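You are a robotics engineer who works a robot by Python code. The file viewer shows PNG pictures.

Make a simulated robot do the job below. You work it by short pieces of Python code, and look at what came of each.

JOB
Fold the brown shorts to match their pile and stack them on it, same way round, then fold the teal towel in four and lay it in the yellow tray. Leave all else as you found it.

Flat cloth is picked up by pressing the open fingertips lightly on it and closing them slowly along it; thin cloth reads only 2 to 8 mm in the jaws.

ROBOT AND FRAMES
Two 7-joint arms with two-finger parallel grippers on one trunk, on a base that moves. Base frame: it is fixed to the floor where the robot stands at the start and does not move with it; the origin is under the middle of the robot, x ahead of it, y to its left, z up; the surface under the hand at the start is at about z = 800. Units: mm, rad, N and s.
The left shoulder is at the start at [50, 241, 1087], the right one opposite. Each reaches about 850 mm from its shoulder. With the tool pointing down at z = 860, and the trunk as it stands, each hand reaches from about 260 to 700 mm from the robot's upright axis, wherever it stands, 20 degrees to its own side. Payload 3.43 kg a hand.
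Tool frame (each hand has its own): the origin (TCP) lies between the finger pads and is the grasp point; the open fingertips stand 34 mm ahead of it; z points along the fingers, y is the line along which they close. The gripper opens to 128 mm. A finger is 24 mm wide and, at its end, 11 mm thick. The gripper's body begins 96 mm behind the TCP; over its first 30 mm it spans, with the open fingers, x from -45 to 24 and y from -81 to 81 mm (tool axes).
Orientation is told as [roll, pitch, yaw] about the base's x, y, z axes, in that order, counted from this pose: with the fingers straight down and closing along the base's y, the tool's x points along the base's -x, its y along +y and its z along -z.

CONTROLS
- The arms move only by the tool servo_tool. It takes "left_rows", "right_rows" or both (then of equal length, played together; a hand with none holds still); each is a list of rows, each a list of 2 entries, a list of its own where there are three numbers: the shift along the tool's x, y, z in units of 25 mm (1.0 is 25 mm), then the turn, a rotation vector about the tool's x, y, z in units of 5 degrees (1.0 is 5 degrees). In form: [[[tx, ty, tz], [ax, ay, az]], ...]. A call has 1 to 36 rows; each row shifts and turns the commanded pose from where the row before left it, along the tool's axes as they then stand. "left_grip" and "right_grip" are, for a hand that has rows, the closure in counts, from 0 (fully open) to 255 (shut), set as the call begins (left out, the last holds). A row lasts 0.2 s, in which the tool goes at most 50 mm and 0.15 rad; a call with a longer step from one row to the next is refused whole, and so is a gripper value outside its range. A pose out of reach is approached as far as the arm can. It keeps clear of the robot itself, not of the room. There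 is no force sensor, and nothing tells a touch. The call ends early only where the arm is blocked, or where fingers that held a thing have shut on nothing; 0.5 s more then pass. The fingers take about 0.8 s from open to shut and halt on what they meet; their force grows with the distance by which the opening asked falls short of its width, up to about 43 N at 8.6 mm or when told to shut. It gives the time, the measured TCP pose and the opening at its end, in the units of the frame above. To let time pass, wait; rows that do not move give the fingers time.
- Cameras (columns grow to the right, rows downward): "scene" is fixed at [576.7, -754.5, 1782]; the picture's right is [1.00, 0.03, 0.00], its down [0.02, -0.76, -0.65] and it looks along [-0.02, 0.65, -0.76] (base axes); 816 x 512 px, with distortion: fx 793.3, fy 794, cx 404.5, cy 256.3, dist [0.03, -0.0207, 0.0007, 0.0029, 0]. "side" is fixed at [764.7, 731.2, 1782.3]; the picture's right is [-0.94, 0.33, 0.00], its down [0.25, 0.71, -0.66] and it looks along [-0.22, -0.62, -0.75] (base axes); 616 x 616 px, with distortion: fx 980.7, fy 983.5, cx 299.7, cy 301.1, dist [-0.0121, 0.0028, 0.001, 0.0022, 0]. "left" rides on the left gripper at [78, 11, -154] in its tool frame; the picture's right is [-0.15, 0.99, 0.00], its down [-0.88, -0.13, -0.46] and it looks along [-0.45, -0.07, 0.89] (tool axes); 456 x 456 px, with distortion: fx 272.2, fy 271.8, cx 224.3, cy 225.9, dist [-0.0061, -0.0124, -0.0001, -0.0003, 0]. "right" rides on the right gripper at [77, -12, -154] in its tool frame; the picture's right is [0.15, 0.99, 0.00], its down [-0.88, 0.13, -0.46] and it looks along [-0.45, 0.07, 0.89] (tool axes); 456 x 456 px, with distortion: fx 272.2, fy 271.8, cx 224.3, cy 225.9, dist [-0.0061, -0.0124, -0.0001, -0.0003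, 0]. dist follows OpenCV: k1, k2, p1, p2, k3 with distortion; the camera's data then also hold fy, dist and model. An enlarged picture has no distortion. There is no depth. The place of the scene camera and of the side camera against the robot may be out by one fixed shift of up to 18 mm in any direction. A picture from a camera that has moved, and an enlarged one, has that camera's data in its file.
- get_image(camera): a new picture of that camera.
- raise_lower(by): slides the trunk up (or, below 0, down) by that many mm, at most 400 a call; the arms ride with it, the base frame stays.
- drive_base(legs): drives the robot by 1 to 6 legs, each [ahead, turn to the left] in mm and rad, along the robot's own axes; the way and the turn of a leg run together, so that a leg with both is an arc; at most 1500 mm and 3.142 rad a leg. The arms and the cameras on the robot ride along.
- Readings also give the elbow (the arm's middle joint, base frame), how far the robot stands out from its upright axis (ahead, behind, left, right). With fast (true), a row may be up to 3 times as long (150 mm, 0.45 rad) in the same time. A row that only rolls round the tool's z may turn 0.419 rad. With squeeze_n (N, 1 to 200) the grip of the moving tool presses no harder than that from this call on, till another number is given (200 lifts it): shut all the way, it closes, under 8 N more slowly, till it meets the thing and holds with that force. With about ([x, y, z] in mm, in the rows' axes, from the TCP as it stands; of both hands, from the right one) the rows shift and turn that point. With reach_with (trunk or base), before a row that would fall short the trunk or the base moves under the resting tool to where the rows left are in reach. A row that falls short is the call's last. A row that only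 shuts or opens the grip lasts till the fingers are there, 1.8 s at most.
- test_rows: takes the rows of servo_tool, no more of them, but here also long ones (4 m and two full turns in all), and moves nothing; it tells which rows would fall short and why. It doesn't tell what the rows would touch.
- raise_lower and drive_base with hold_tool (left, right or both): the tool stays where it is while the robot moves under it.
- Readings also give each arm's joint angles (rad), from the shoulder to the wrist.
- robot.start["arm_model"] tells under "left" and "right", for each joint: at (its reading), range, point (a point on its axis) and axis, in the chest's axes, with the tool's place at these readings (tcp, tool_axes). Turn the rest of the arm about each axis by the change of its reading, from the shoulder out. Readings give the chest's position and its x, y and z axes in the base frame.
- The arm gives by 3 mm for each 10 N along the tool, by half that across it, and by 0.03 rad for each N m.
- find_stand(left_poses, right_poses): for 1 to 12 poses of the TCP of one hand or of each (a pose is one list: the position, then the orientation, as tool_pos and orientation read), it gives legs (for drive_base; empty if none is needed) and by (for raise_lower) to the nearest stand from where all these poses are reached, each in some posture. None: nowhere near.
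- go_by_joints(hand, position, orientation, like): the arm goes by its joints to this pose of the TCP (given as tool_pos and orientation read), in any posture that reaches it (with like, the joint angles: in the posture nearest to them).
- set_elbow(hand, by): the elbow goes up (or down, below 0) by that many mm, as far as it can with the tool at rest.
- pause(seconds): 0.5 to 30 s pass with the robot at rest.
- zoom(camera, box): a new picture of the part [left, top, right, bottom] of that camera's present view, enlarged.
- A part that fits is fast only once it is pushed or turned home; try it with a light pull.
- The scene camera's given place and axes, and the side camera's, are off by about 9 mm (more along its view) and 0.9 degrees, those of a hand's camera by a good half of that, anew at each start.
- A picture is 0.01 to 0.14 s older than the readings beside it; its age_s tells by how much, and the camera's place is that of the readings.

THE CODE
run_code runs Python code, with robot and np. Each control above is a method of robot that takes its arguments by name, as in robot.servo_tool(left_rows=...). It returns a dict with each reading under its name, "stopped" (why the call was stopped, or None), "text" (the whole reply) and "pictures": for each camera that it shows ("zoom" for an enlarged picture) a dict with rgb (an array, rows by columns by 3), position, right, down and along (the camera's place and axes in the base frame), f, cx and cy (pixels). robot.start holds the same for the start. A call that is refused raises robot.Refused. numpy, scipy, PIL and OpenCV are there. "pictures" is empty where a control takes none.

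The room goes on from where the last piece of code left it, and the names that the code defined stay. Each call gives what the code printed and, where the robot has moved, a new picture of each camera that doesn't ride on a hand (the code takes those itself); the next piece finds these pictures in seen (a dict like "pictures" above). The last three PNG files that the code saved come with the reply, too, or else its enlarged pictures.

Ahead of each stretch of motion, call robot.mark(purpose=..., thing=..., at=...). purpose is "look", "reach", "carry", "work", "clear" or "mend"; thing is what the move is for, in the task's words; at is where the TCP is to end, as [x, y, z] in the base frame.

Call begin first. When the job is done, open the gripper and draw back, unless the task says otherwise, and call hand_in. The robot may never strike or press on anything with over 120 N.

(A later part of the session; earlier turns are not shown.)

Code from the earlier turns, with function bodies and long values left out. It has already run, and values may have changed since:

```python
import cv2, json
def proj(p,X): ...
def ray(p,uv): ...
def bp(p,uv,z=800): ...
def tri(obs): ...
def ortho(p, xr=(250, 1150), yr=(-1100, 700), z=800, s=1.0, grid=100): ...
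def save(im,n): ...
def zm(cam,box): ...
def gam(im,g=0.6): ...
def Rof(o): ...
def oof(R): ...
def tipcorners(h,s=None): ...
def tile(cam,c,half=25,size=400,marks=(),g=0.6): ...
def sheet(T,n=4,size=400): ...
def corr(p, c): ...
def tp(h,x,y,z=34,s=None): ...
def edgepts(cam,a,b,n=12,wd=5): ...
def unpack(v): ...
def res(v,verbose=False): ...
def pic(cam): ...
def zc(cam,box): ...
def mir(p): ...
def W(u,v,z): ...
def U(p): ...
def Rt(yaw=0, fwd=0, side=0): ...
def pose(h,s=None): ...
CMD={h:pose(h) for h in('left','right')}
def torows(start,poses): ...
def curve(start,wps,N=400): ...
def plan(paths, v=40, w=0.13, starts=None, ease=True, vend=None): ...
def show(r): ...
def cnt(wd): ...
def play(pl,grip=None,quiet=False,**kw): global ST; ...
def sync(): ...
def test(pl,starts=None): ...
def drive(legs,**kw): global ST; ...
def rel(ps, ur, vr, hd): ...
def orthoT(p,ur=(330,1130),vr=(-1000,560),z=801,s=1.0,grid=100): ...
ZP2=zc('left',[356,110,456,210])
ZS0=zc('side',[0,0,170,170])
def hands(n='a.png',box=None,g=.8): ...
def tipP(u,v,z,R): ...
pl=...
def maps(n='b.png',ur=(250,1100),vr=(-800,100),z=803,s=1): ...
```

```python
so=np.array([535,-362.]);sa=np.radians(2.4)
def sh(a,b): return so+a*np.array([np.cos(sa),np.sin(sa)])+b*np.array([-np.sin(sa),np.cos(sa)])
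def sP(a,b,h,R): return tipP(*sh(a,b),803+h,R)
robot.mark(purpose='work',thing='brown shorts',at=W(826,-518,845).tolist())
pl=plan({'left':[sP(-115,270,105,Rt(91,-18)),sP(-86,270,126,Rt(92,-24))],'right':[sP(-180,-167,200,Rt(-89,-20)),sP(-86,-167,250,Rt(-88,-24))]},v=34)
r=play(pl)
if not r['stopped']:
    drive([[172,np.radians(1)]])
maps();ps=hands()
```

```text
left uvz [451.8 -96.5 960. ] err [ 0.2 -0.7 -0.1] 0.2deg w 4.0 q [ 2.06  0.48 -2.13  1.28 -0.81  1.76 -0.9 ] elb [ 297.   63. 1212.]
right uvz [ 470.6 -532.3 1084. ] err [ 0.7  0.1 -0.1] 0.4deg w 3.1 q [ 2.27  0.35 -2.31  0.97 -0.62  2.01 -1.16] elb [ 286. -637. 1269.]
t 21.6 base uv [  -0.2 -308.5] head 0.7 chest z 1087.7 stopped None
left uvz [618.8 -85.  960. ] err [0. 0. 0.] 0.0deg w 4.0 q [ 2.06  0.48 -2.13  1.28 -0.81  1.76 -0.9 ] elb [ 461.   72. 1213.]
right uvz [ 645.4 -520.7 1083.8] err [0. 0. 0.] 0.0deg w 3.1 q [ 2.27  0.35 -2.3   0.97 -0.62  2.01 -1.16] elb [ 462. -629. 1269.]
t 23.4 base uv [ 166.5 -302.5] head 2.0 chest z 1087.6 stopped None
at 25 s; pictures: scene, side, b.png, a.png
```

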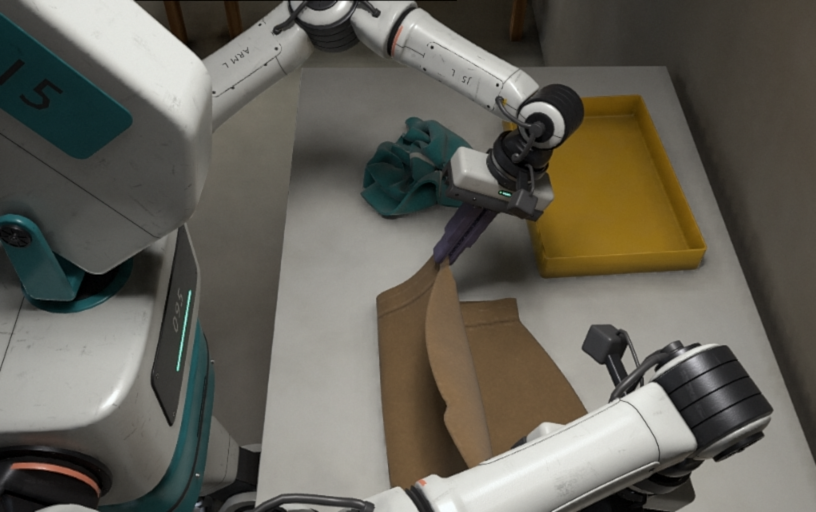

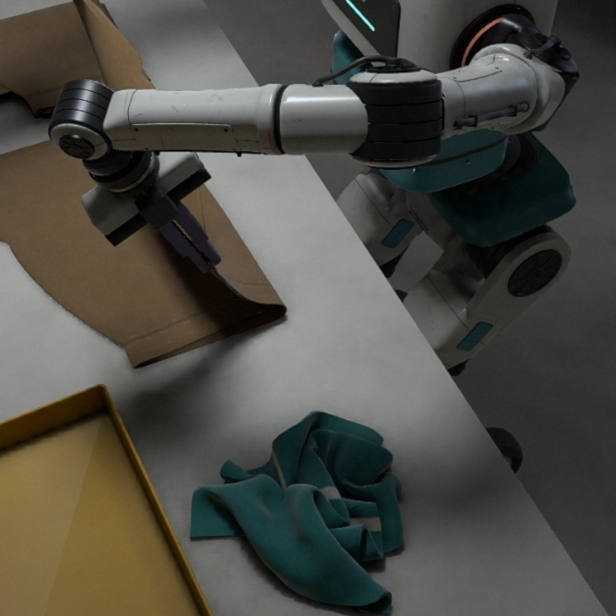

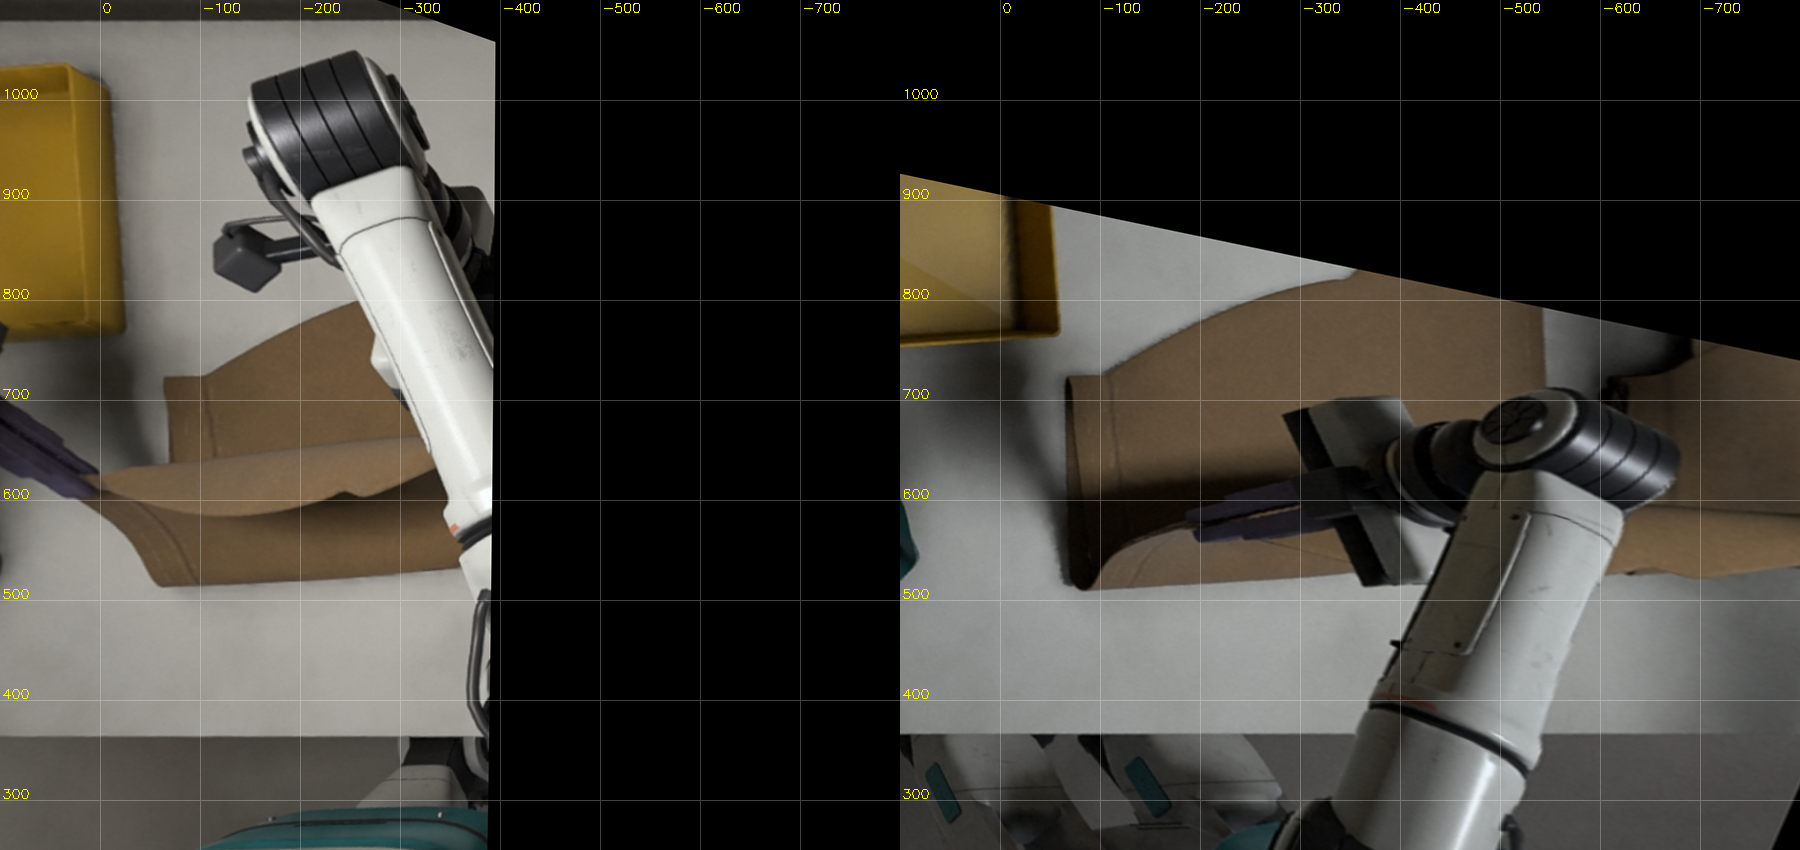

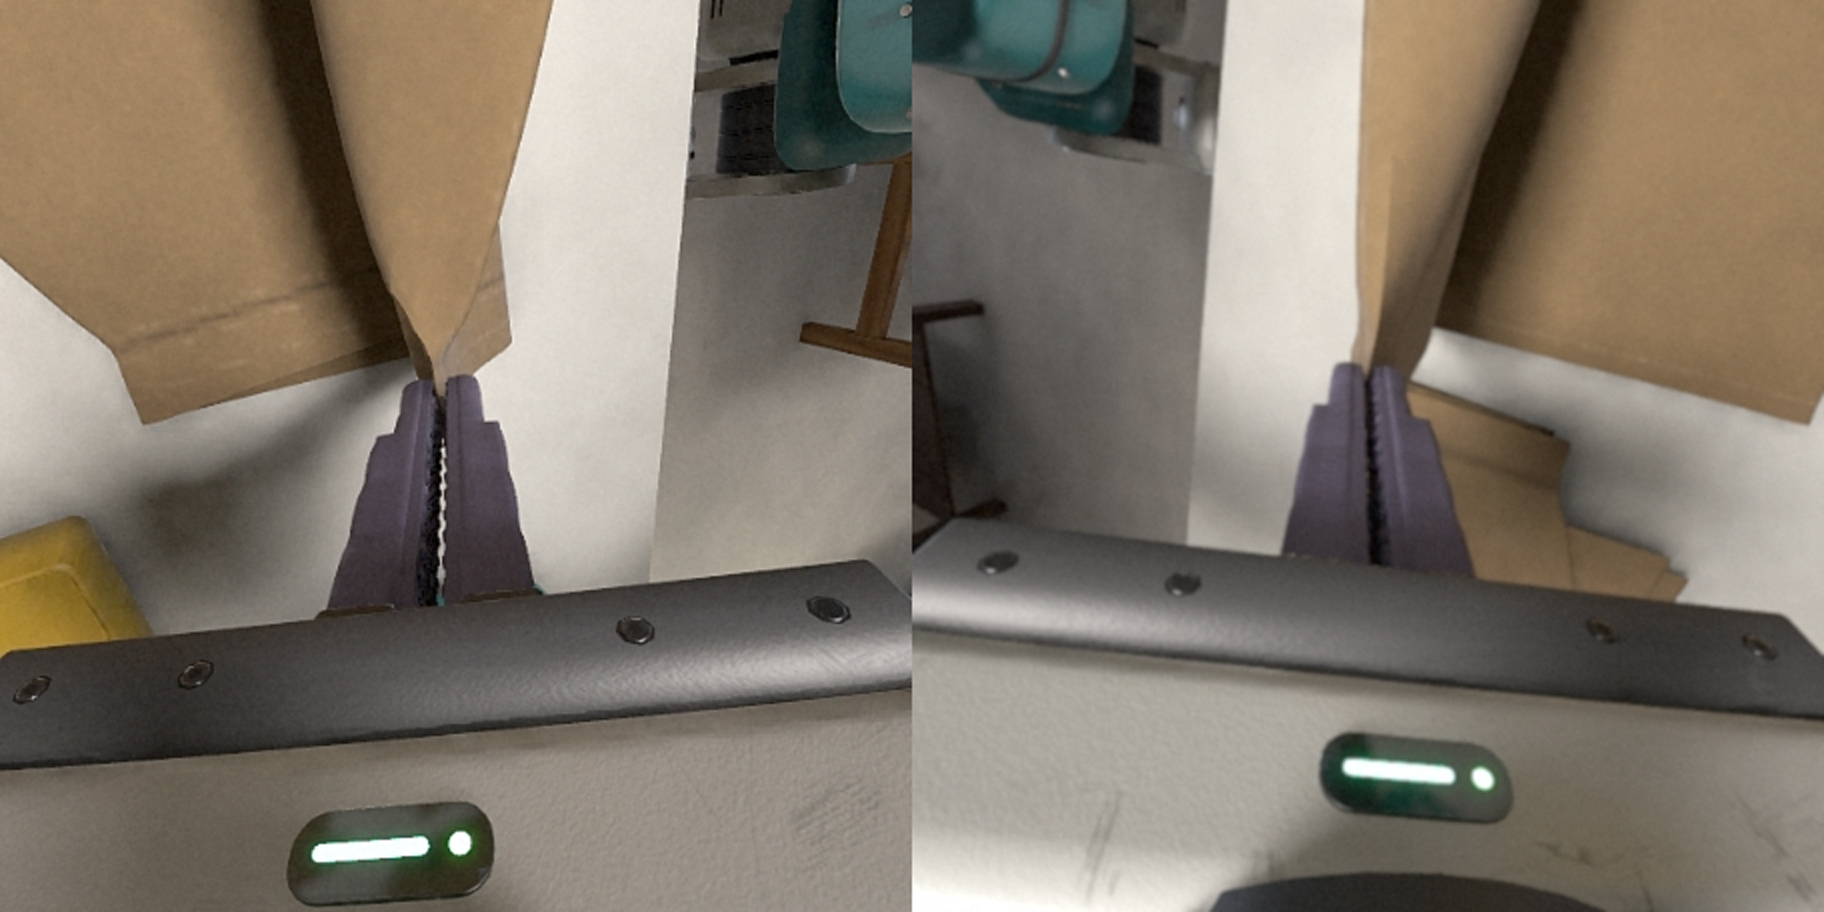

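```python
PR2=ps[1];PL2=ps[0]
print('far hem corner',U(bp(PR2,[((1810-912)/2,423/2)],803)),'far waist',U(bp(PL2,[(145/2,424/2)],808)))
ZP5=zc('right',[230,160,400,330])
save(cv2.resize(gam(ZP5['rgb'],.8),None,fx=2,fy=2,interpolation=cv2.INTER_CUBIC),'a.png')
save(cv2.resize(gam(ZS0['rgb'],.7),None,fx=1.5,fy=1.5,interpolation=cv2.INTER_CUBIC),'b.png')
```

```text
far hem corner [[ 856.715 -534.919  803.   ]] far waist [[720.048 -63.577 808.   ]]
at 25 s; pictures: a.png, b.png
```

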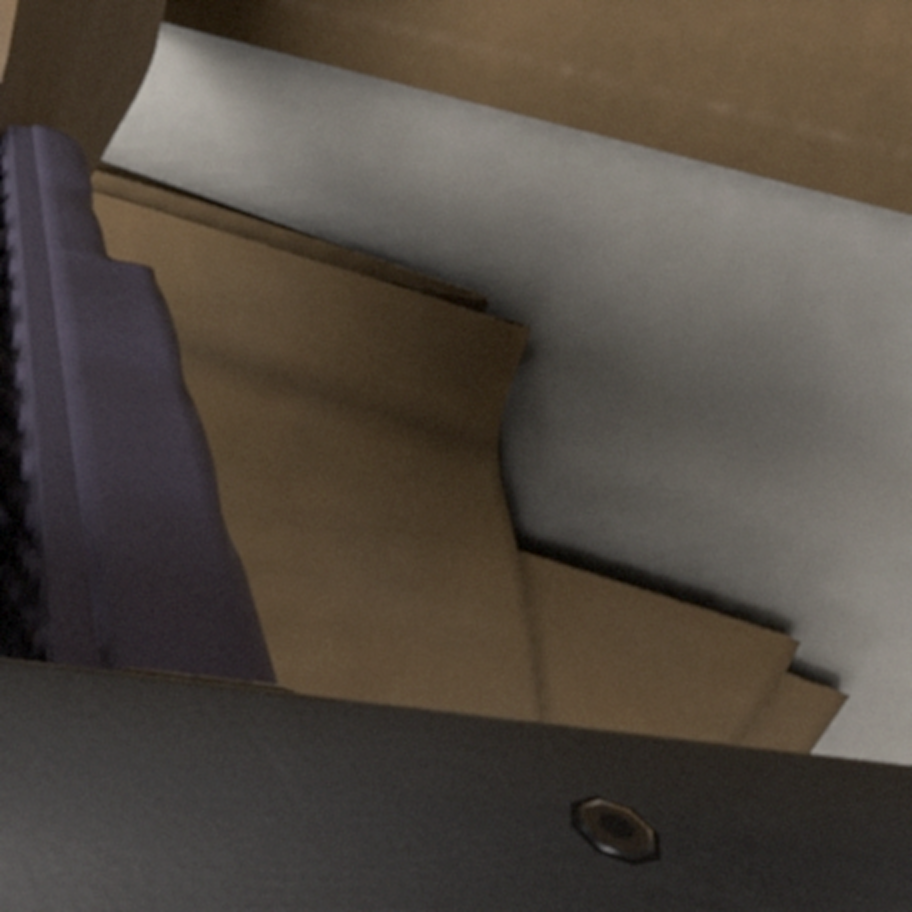

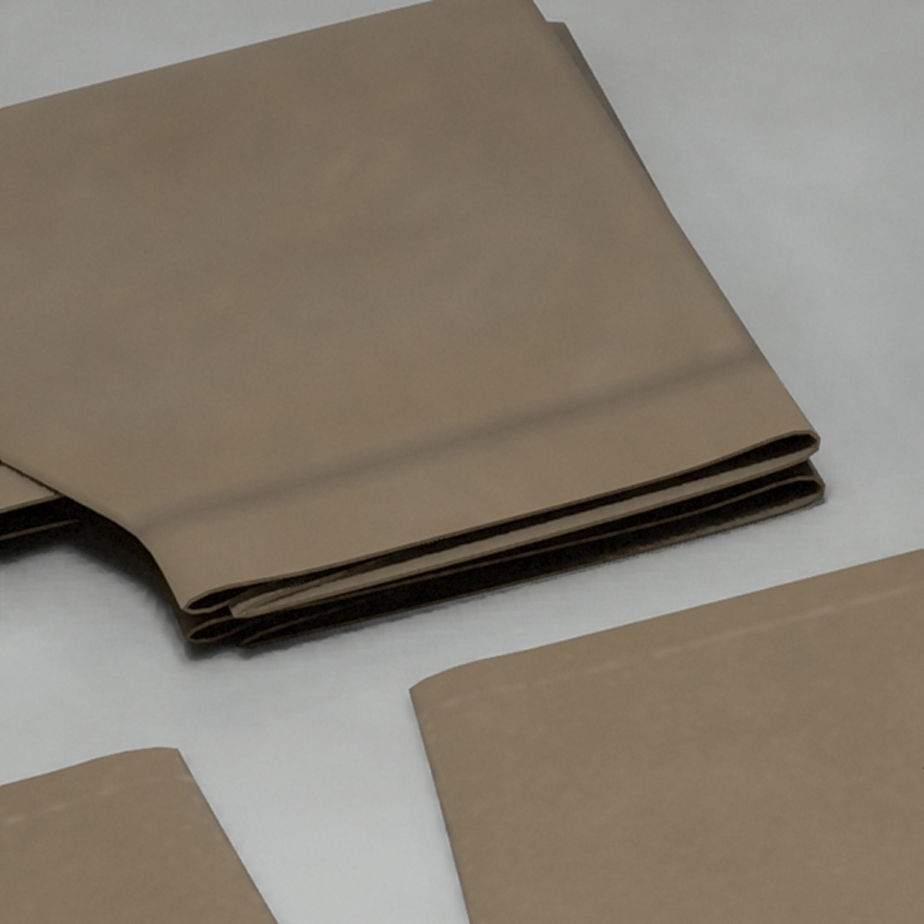

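```python
pl=plan({'left':[sP(130,270,80,Rt(92,-32)),sP(165,270,14,Rt(92,-35))],'right':[sP(205,-166,155,Rt(-88,-10)),sP(283,-166,12,Rt(-88,1))]},v=30)
r=test(pl)
if 'every row' in r['text']:
    r=play(pl);maps();ps=hands()
```

```text
12 rows: left hand would fall short: row 9, 10, 11 (row 9: joint 3, 6 at its end (1 is at the shoulder); short by 14.0 mm and 0.017 rad; no clear posture reaches the last pose from here; it does with the base 100.0 mm ahead and 0.0 to the left; it does with the tool turned by [0.052, -0.524, -0.017] rad about the base axes; with reach_with the robot looks for a place from which the rows are in reach)
at 25 s; pictures: scene, side
```

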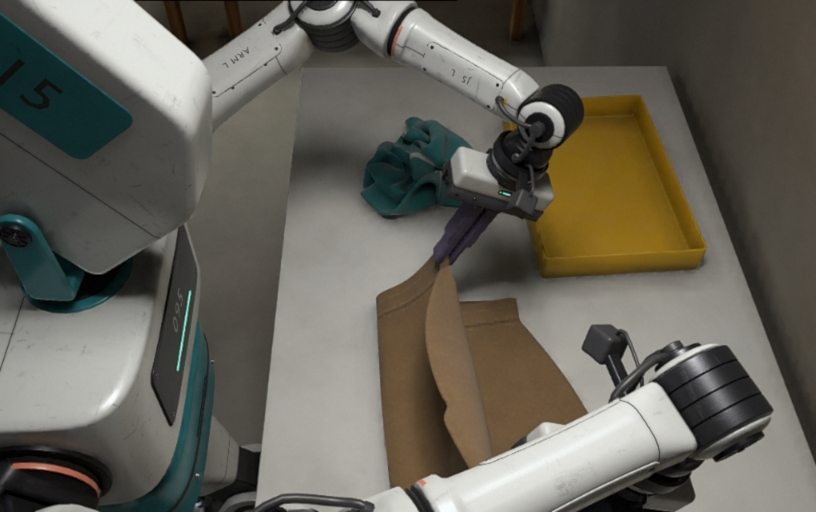

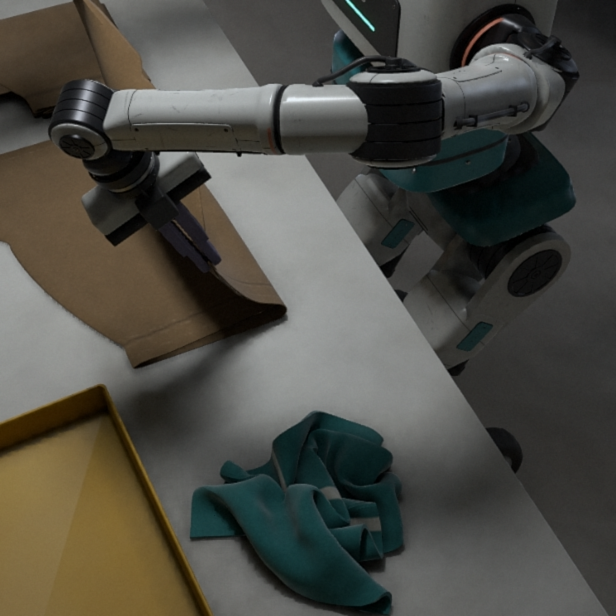

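```python
pl=plan({'left':[sP(130,270,80,Rt(92,-22)),sP(165,270,14,Rt(92,-18))],'right':[sP(205,-166,155,Rt(-88,-10)),sP(283,-166,12,Rt(-88,2))]},v=30)
r=test(pl)
if 'every row' in r['text']:
    r=play(pl);maps();ps=hands()
```

```text
12 rows: every row is in reach
left uvz [699.8 -85.2 849.6] err [0.7 0.1 0.3] 0.2deg w 4.0 q [ 1.79  0.32 -2.14  0.93 -0.95  1.6  -1.1 ] elb [ 503.   28. 1142.]
right uvz [ 823.6 -515.9  849.7] err [0.1 0.1 0.7] 0.2deg w 2.8 q [ 1.74  0.26 -2.14  0.66 -1.06  1.36 -1.27] elb [ 529. -597. 1128.]
t 27.5 base uv [ 166.5 -305.9] head 1.6 chest z 1087.9 stopped None
at 28 s; pictures: scene, side, b.png, a.png
```

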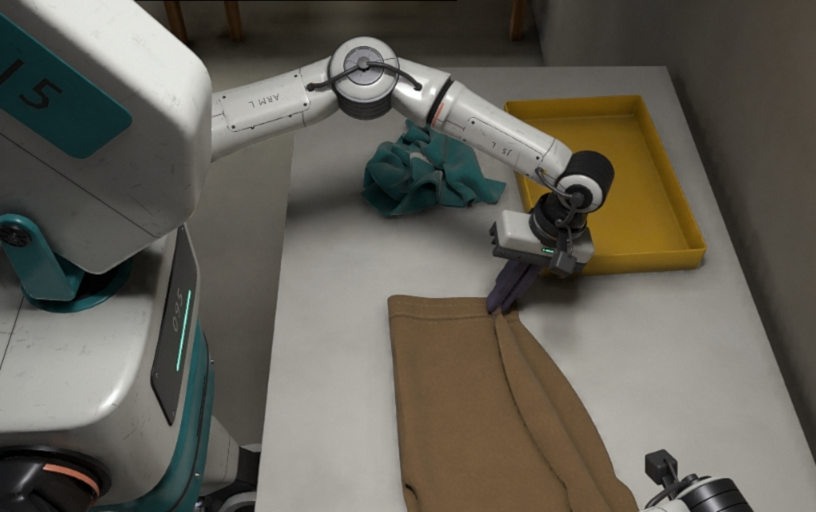

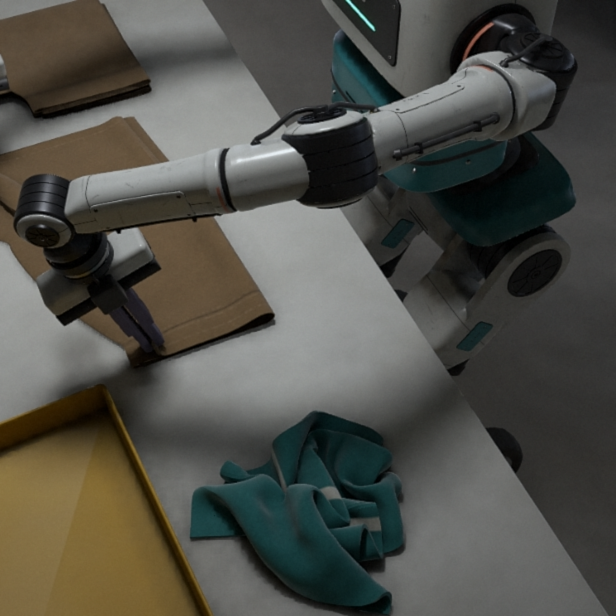

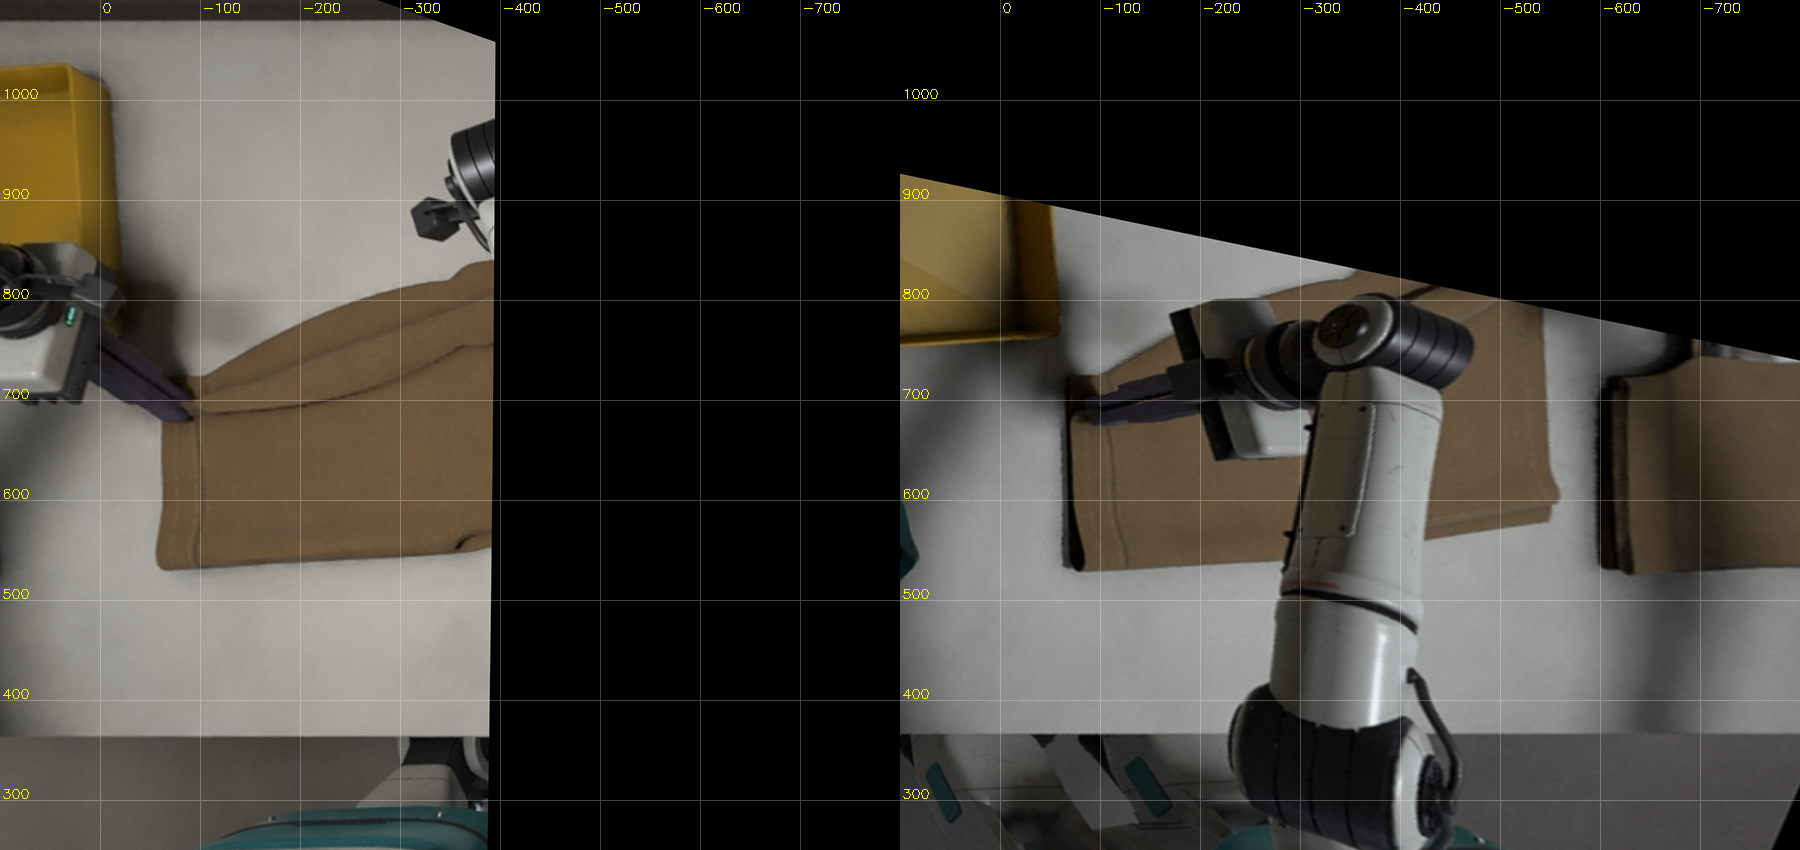

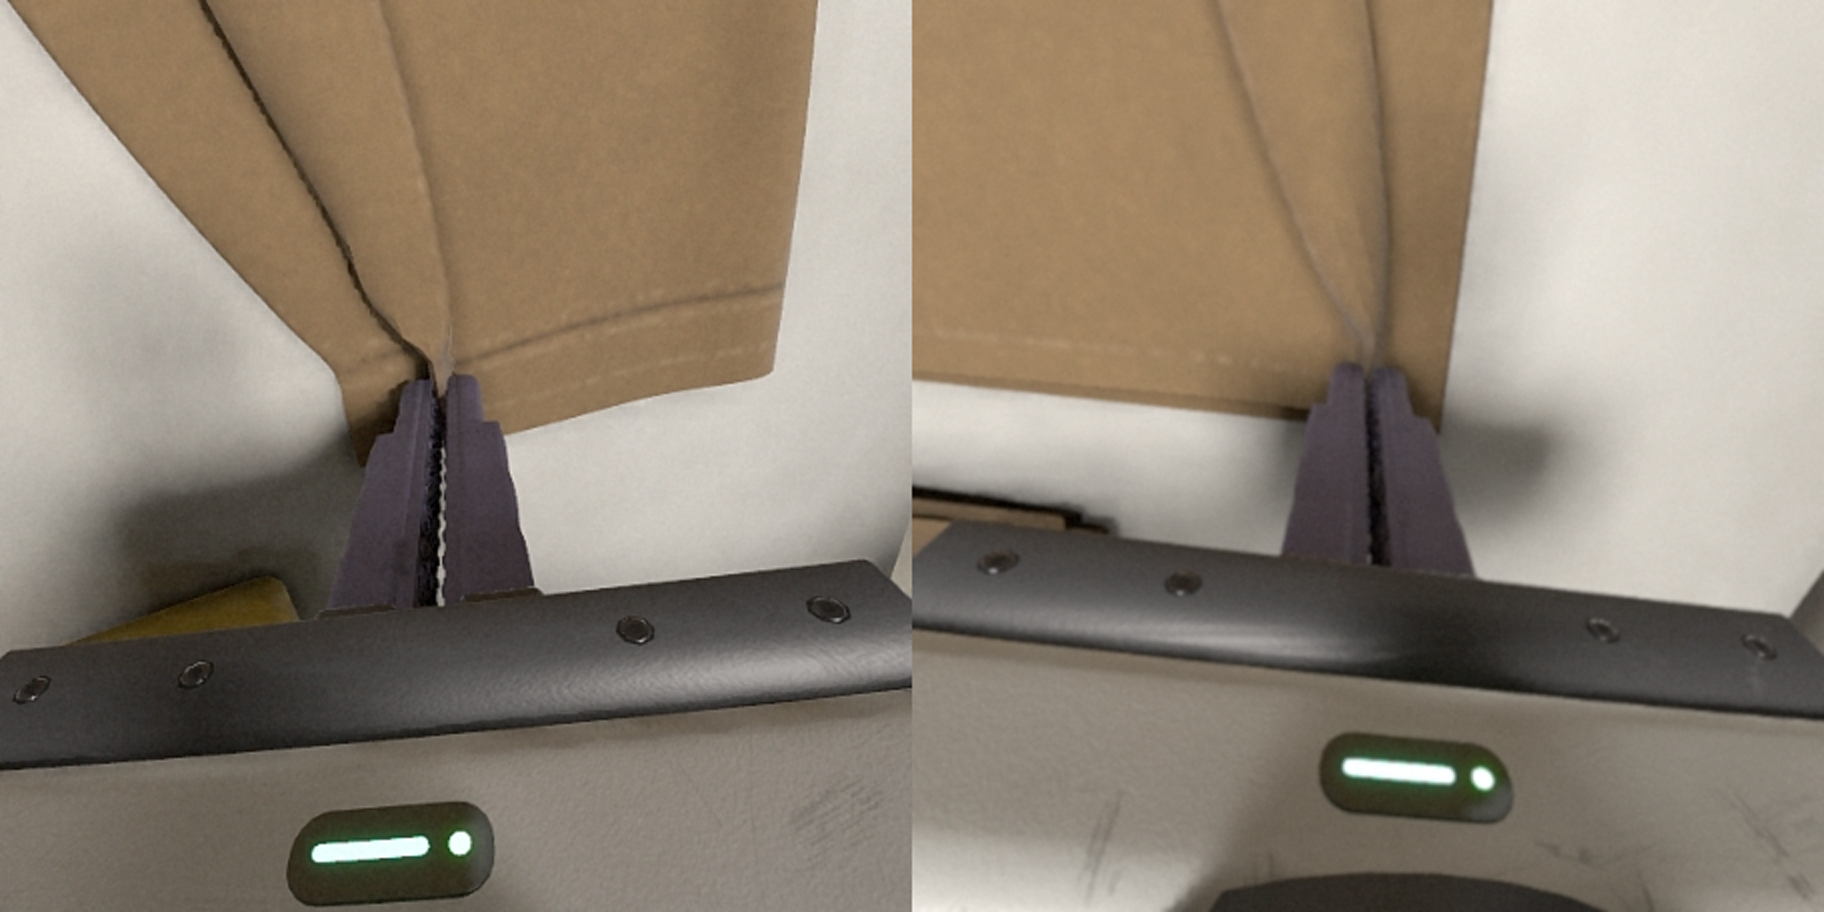

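```python
robot.mark(purpose='clear',thing='brown shorts',at=W(850,-515,850).tolist())
pl=plan({'left':[sP(192,270,18,Rt(92,-6))],'right':[sP(310,-166,14,Rt(-88,8))]},v=9,w=.07)
pl={h:[CMD[h]]+pl[h] for h in pl}
r=play(pl,grip={'left':cnt(46),'right':cnt(46)});maps();ps=hands()
```

```text
left uvz [719.3 -84.3 854.8] err [ 0.2 -0.1 -0. ] 0.1deg w 46.2 q [ 1.89  0.4  -2.18  1.15 -1.03  1.37 -1.  ] elb [ 488.   53. 1167.]
right uvz [ 847.1 -514.8  851.1] err [0.1 0.1 0.4] 0.4deg w 46.5 q [ 1.74  0.25 -2.14  0.65 -1.09  1.27 -1.26] elb [ 529. -596. 1127.]
t 29.9 base uv [ 166.5 -305.9] head 1.6 chest z 1087.3 stopped None
at 30 s; pictures: scene, side, b.png, a.png
```

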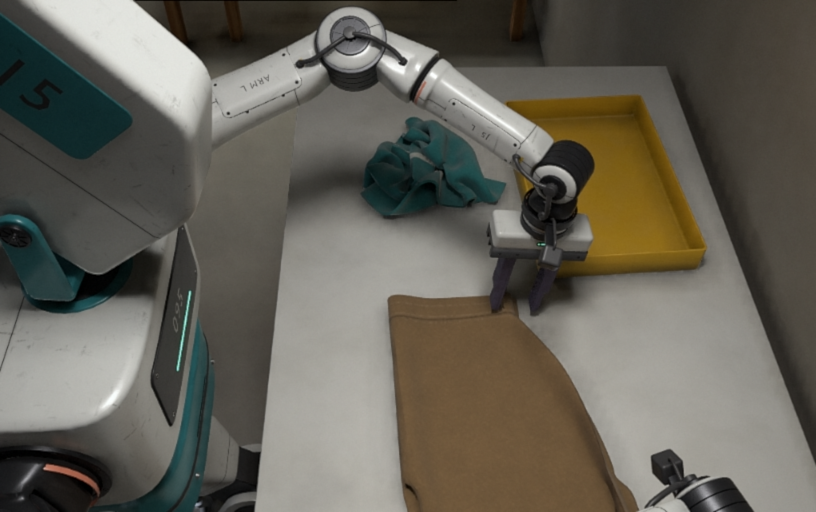

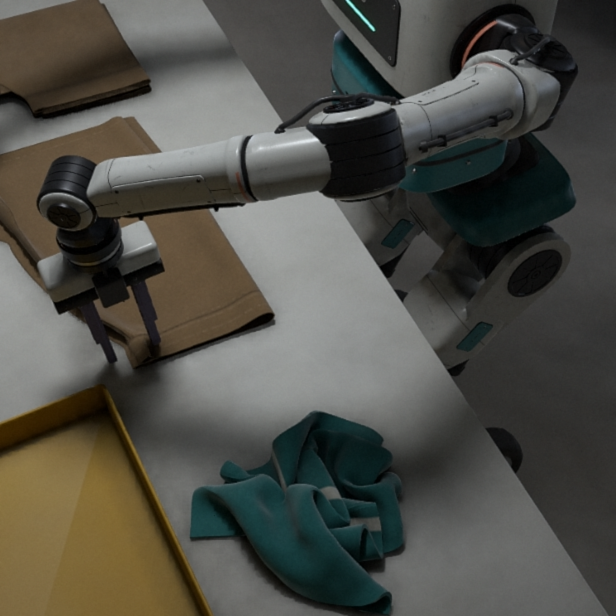

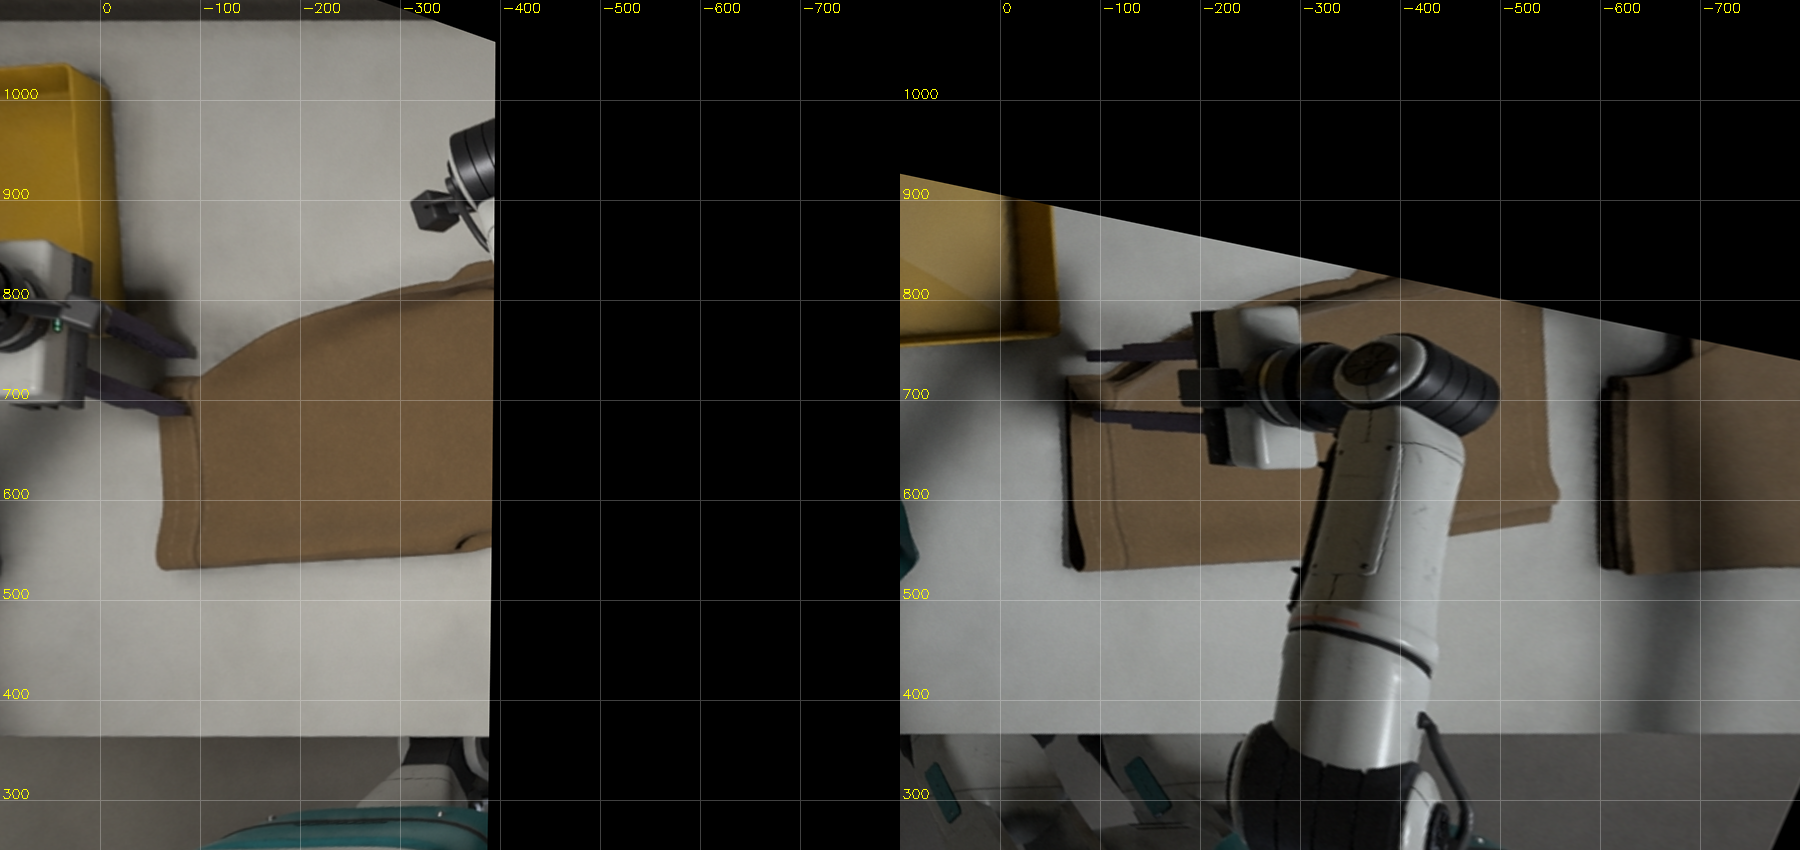

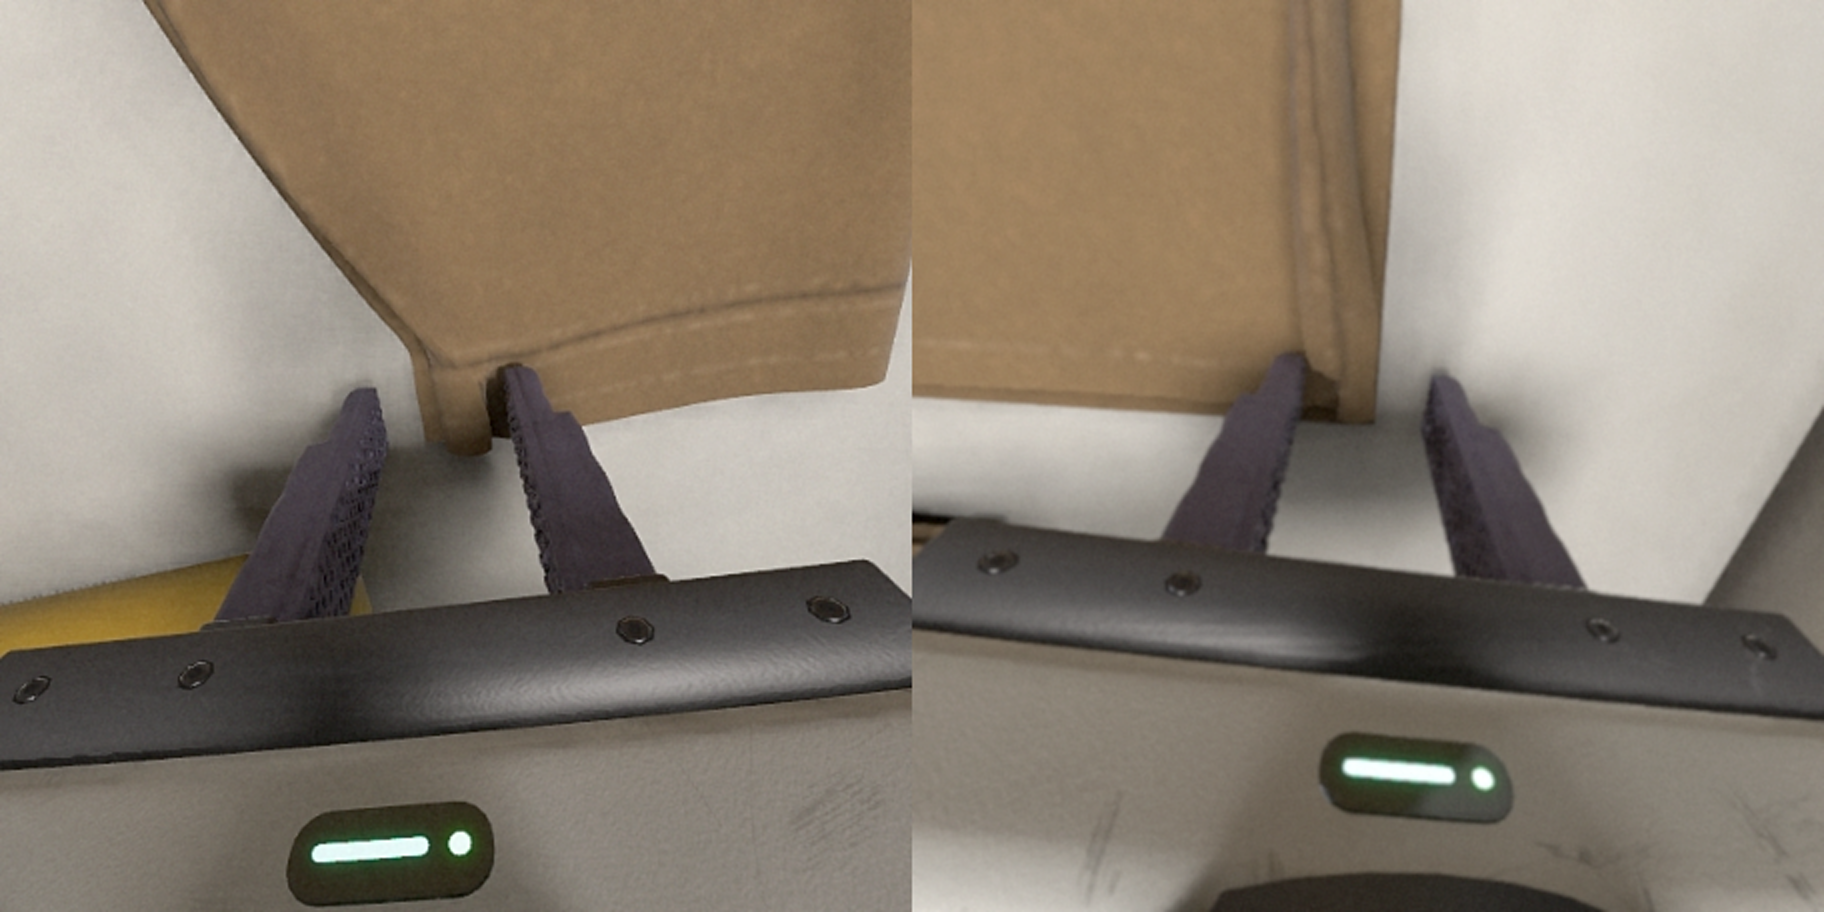

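```python
ps=hands(box=[160,130,280,250])
save(gam(np.hstack([zc('side',[90,290,190,390])['rgb'],zc('side',[0,160,120,280])['rgb']])),'b.png')
```

```text
at 30 s; pictures: a.png, b.png
```

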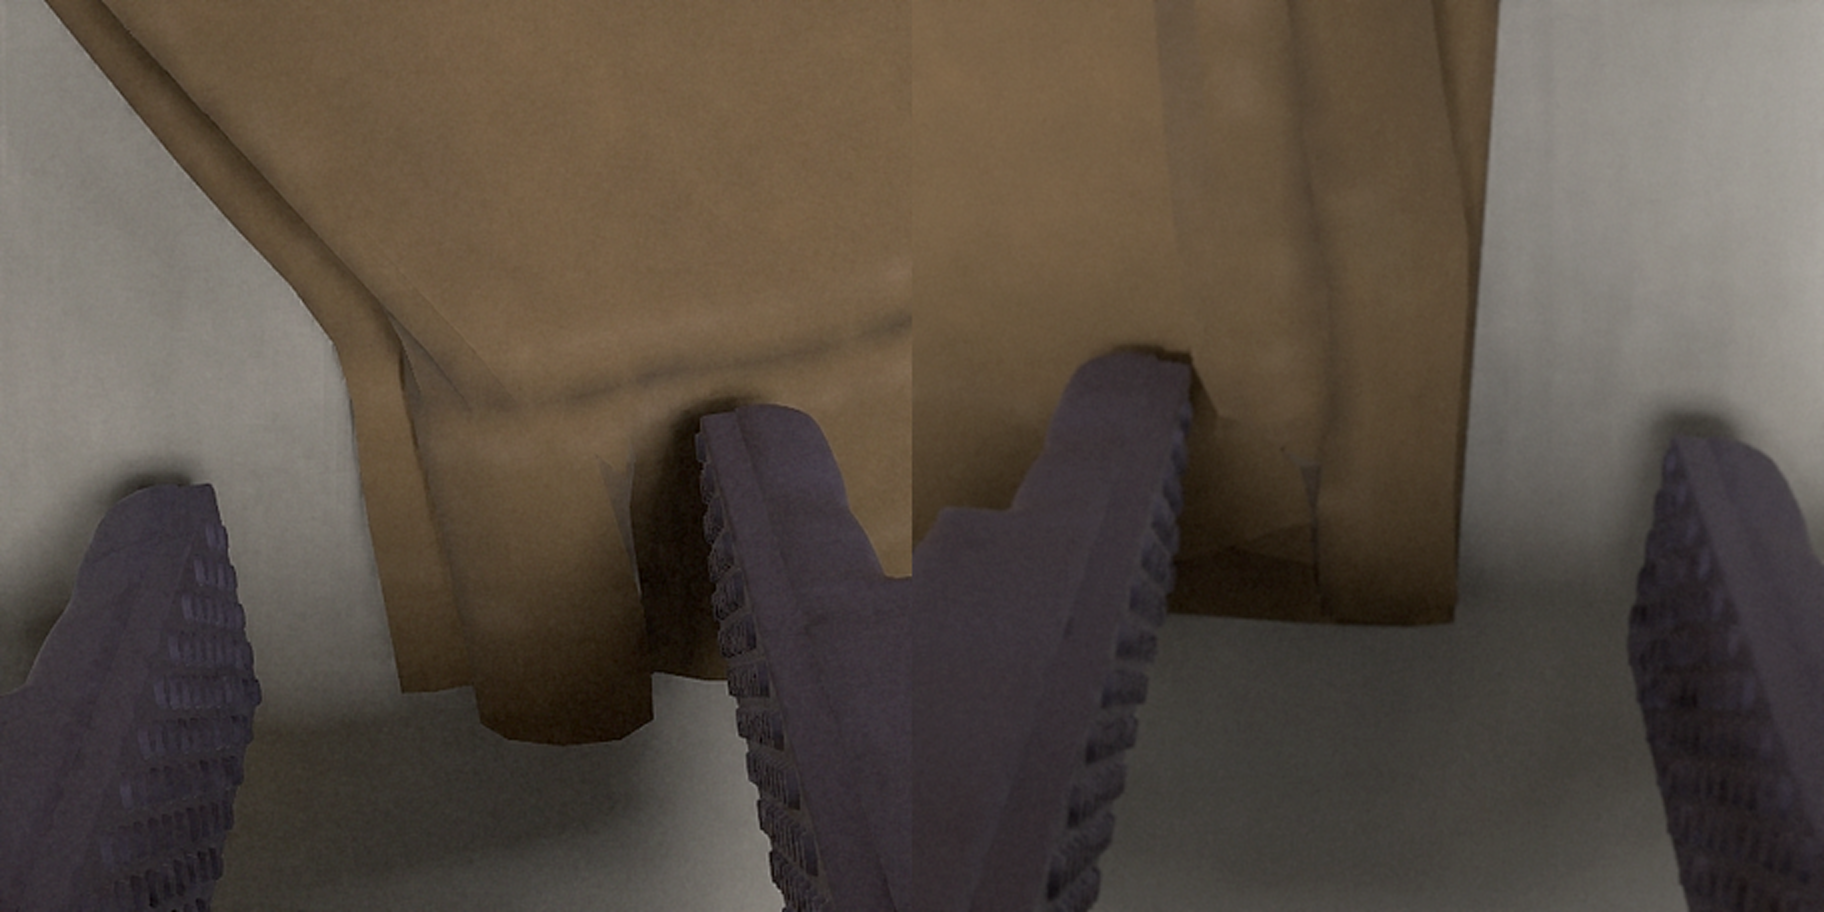

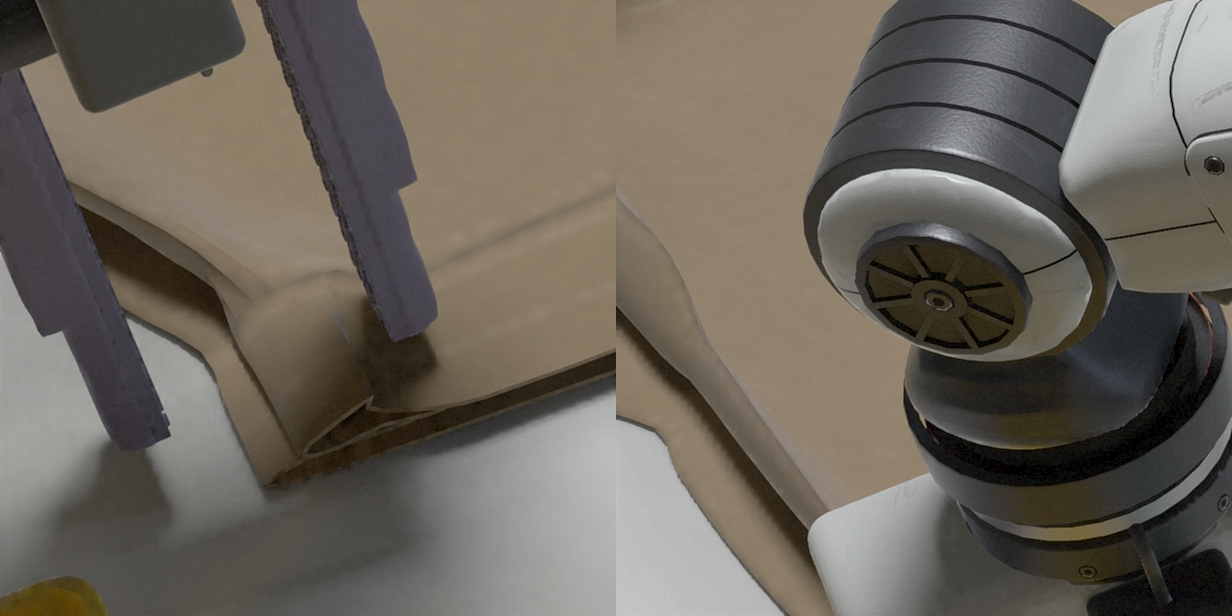

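```python
pl=plan({'left':[sP(204,270,19,Rt(92,-3)),sP(222,270,24,Rt(92,2))],'right':[sP(330,-164,14,Rt(-88,13)),sP(350,-160,15,Rt(-88,18))]},v=12,w=.07)
r=test(pl)
if 'every row' in r['text']:
    r=play(pl);ps=hands()
def T2(*o):
    X,e=tri(o);return np.round(U(X),1),np.round(e,1)
print('pile far waist',T2((ZS0,(184/1.5,604/1.5)),(ZP5,(530/2,327/2))))
print('pile fold near top',T2((ZS0,(540/1.5,8/1.5)),(ZP2,(505/2,745/2))))
print('pile fold near bottom',T2((ZS0,(563/1.5,23/1.5)),(ZP2,(375/2,718/2))))
print('hem/flare crossing',T2((ZS0,(58/1.5,494/1.5)),(ZP5,(520/2,548/2))))
for z in(815,820,825): print(z,U(bp(ZS0,[(820/1.5,441/1.5),(5/1.5,108/1.5),(430/1.5,1/1.5)],z)),U(bp(ZP5,[(798/2,642/2),(847/2,695/2)],z)))
print(U(bp(ZS0,[(826/1.5,503/1.5)],800)))
```

```text
5 rows: every row is in reach
left uvz [744.7 -83.1 861.5] err [ 0.4 -0.2  0.5] 0.1deg w 46.2 q [ 1.92  0.43 -2.18  1.2  -1.11  1.25 -0.96] elb [ 483.   59. 1174.]
right uvz [ 880.9 -506.6  850.5] err [0.  0.6 0.2] 0.1deg w 46.5 q [ 1.74  0.27 -2.16  0.73 -1.18  1.07 -1.18] elb [ 528. -601. 1129.]
t 31.9 base uv [ 166.5 -305.9] head 1.6 chest z 1087.3 stopped None
pile far waist (array([ 721.7, -596.9,  823. ]), array([1.8, 1.8]))
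pile fold near top (array([ 545.1, -866.6,  822.3]), array([2.8, 2.8]))
pile fold near bottom (array([ 535.1, -867.4,  810.4]), array([1.7, 1.7]))
hem/flare crossing (array([ 744.1, -664.5,  822. ]), array([1.7, 1.7]))
815 [[ 528.368 -609.56   815.   ]
 [ 716.89  -886.46   815.   ]
 [ 574.175 -892.937  815.   ]] [[ 822.161 -663.104  815.   ]
 [ 840.199 -673.393  815.   ]]
820 [[ 529.891 -602.759  820.   ]
 [ 717.434 -878.221  820.   ]
 [ 575.46  -884.664  820.   ]] [[ 820.624 -660.543  820.   ]
 [ 838.448 -670.71   820.   ]]
825 [[ 531.414 -595.957  825.   ]
 [ 717.978 -869.981  825.   ]
 [ 576.745 -876.391  825.   ]] [[ 819.088 -657.982  825.   ]
 [ 836.697 -668.027  825.   ]]
[[ 531.504 -599.499  800.   ]]
at 32 s; pictures: scene, side, a.png
```

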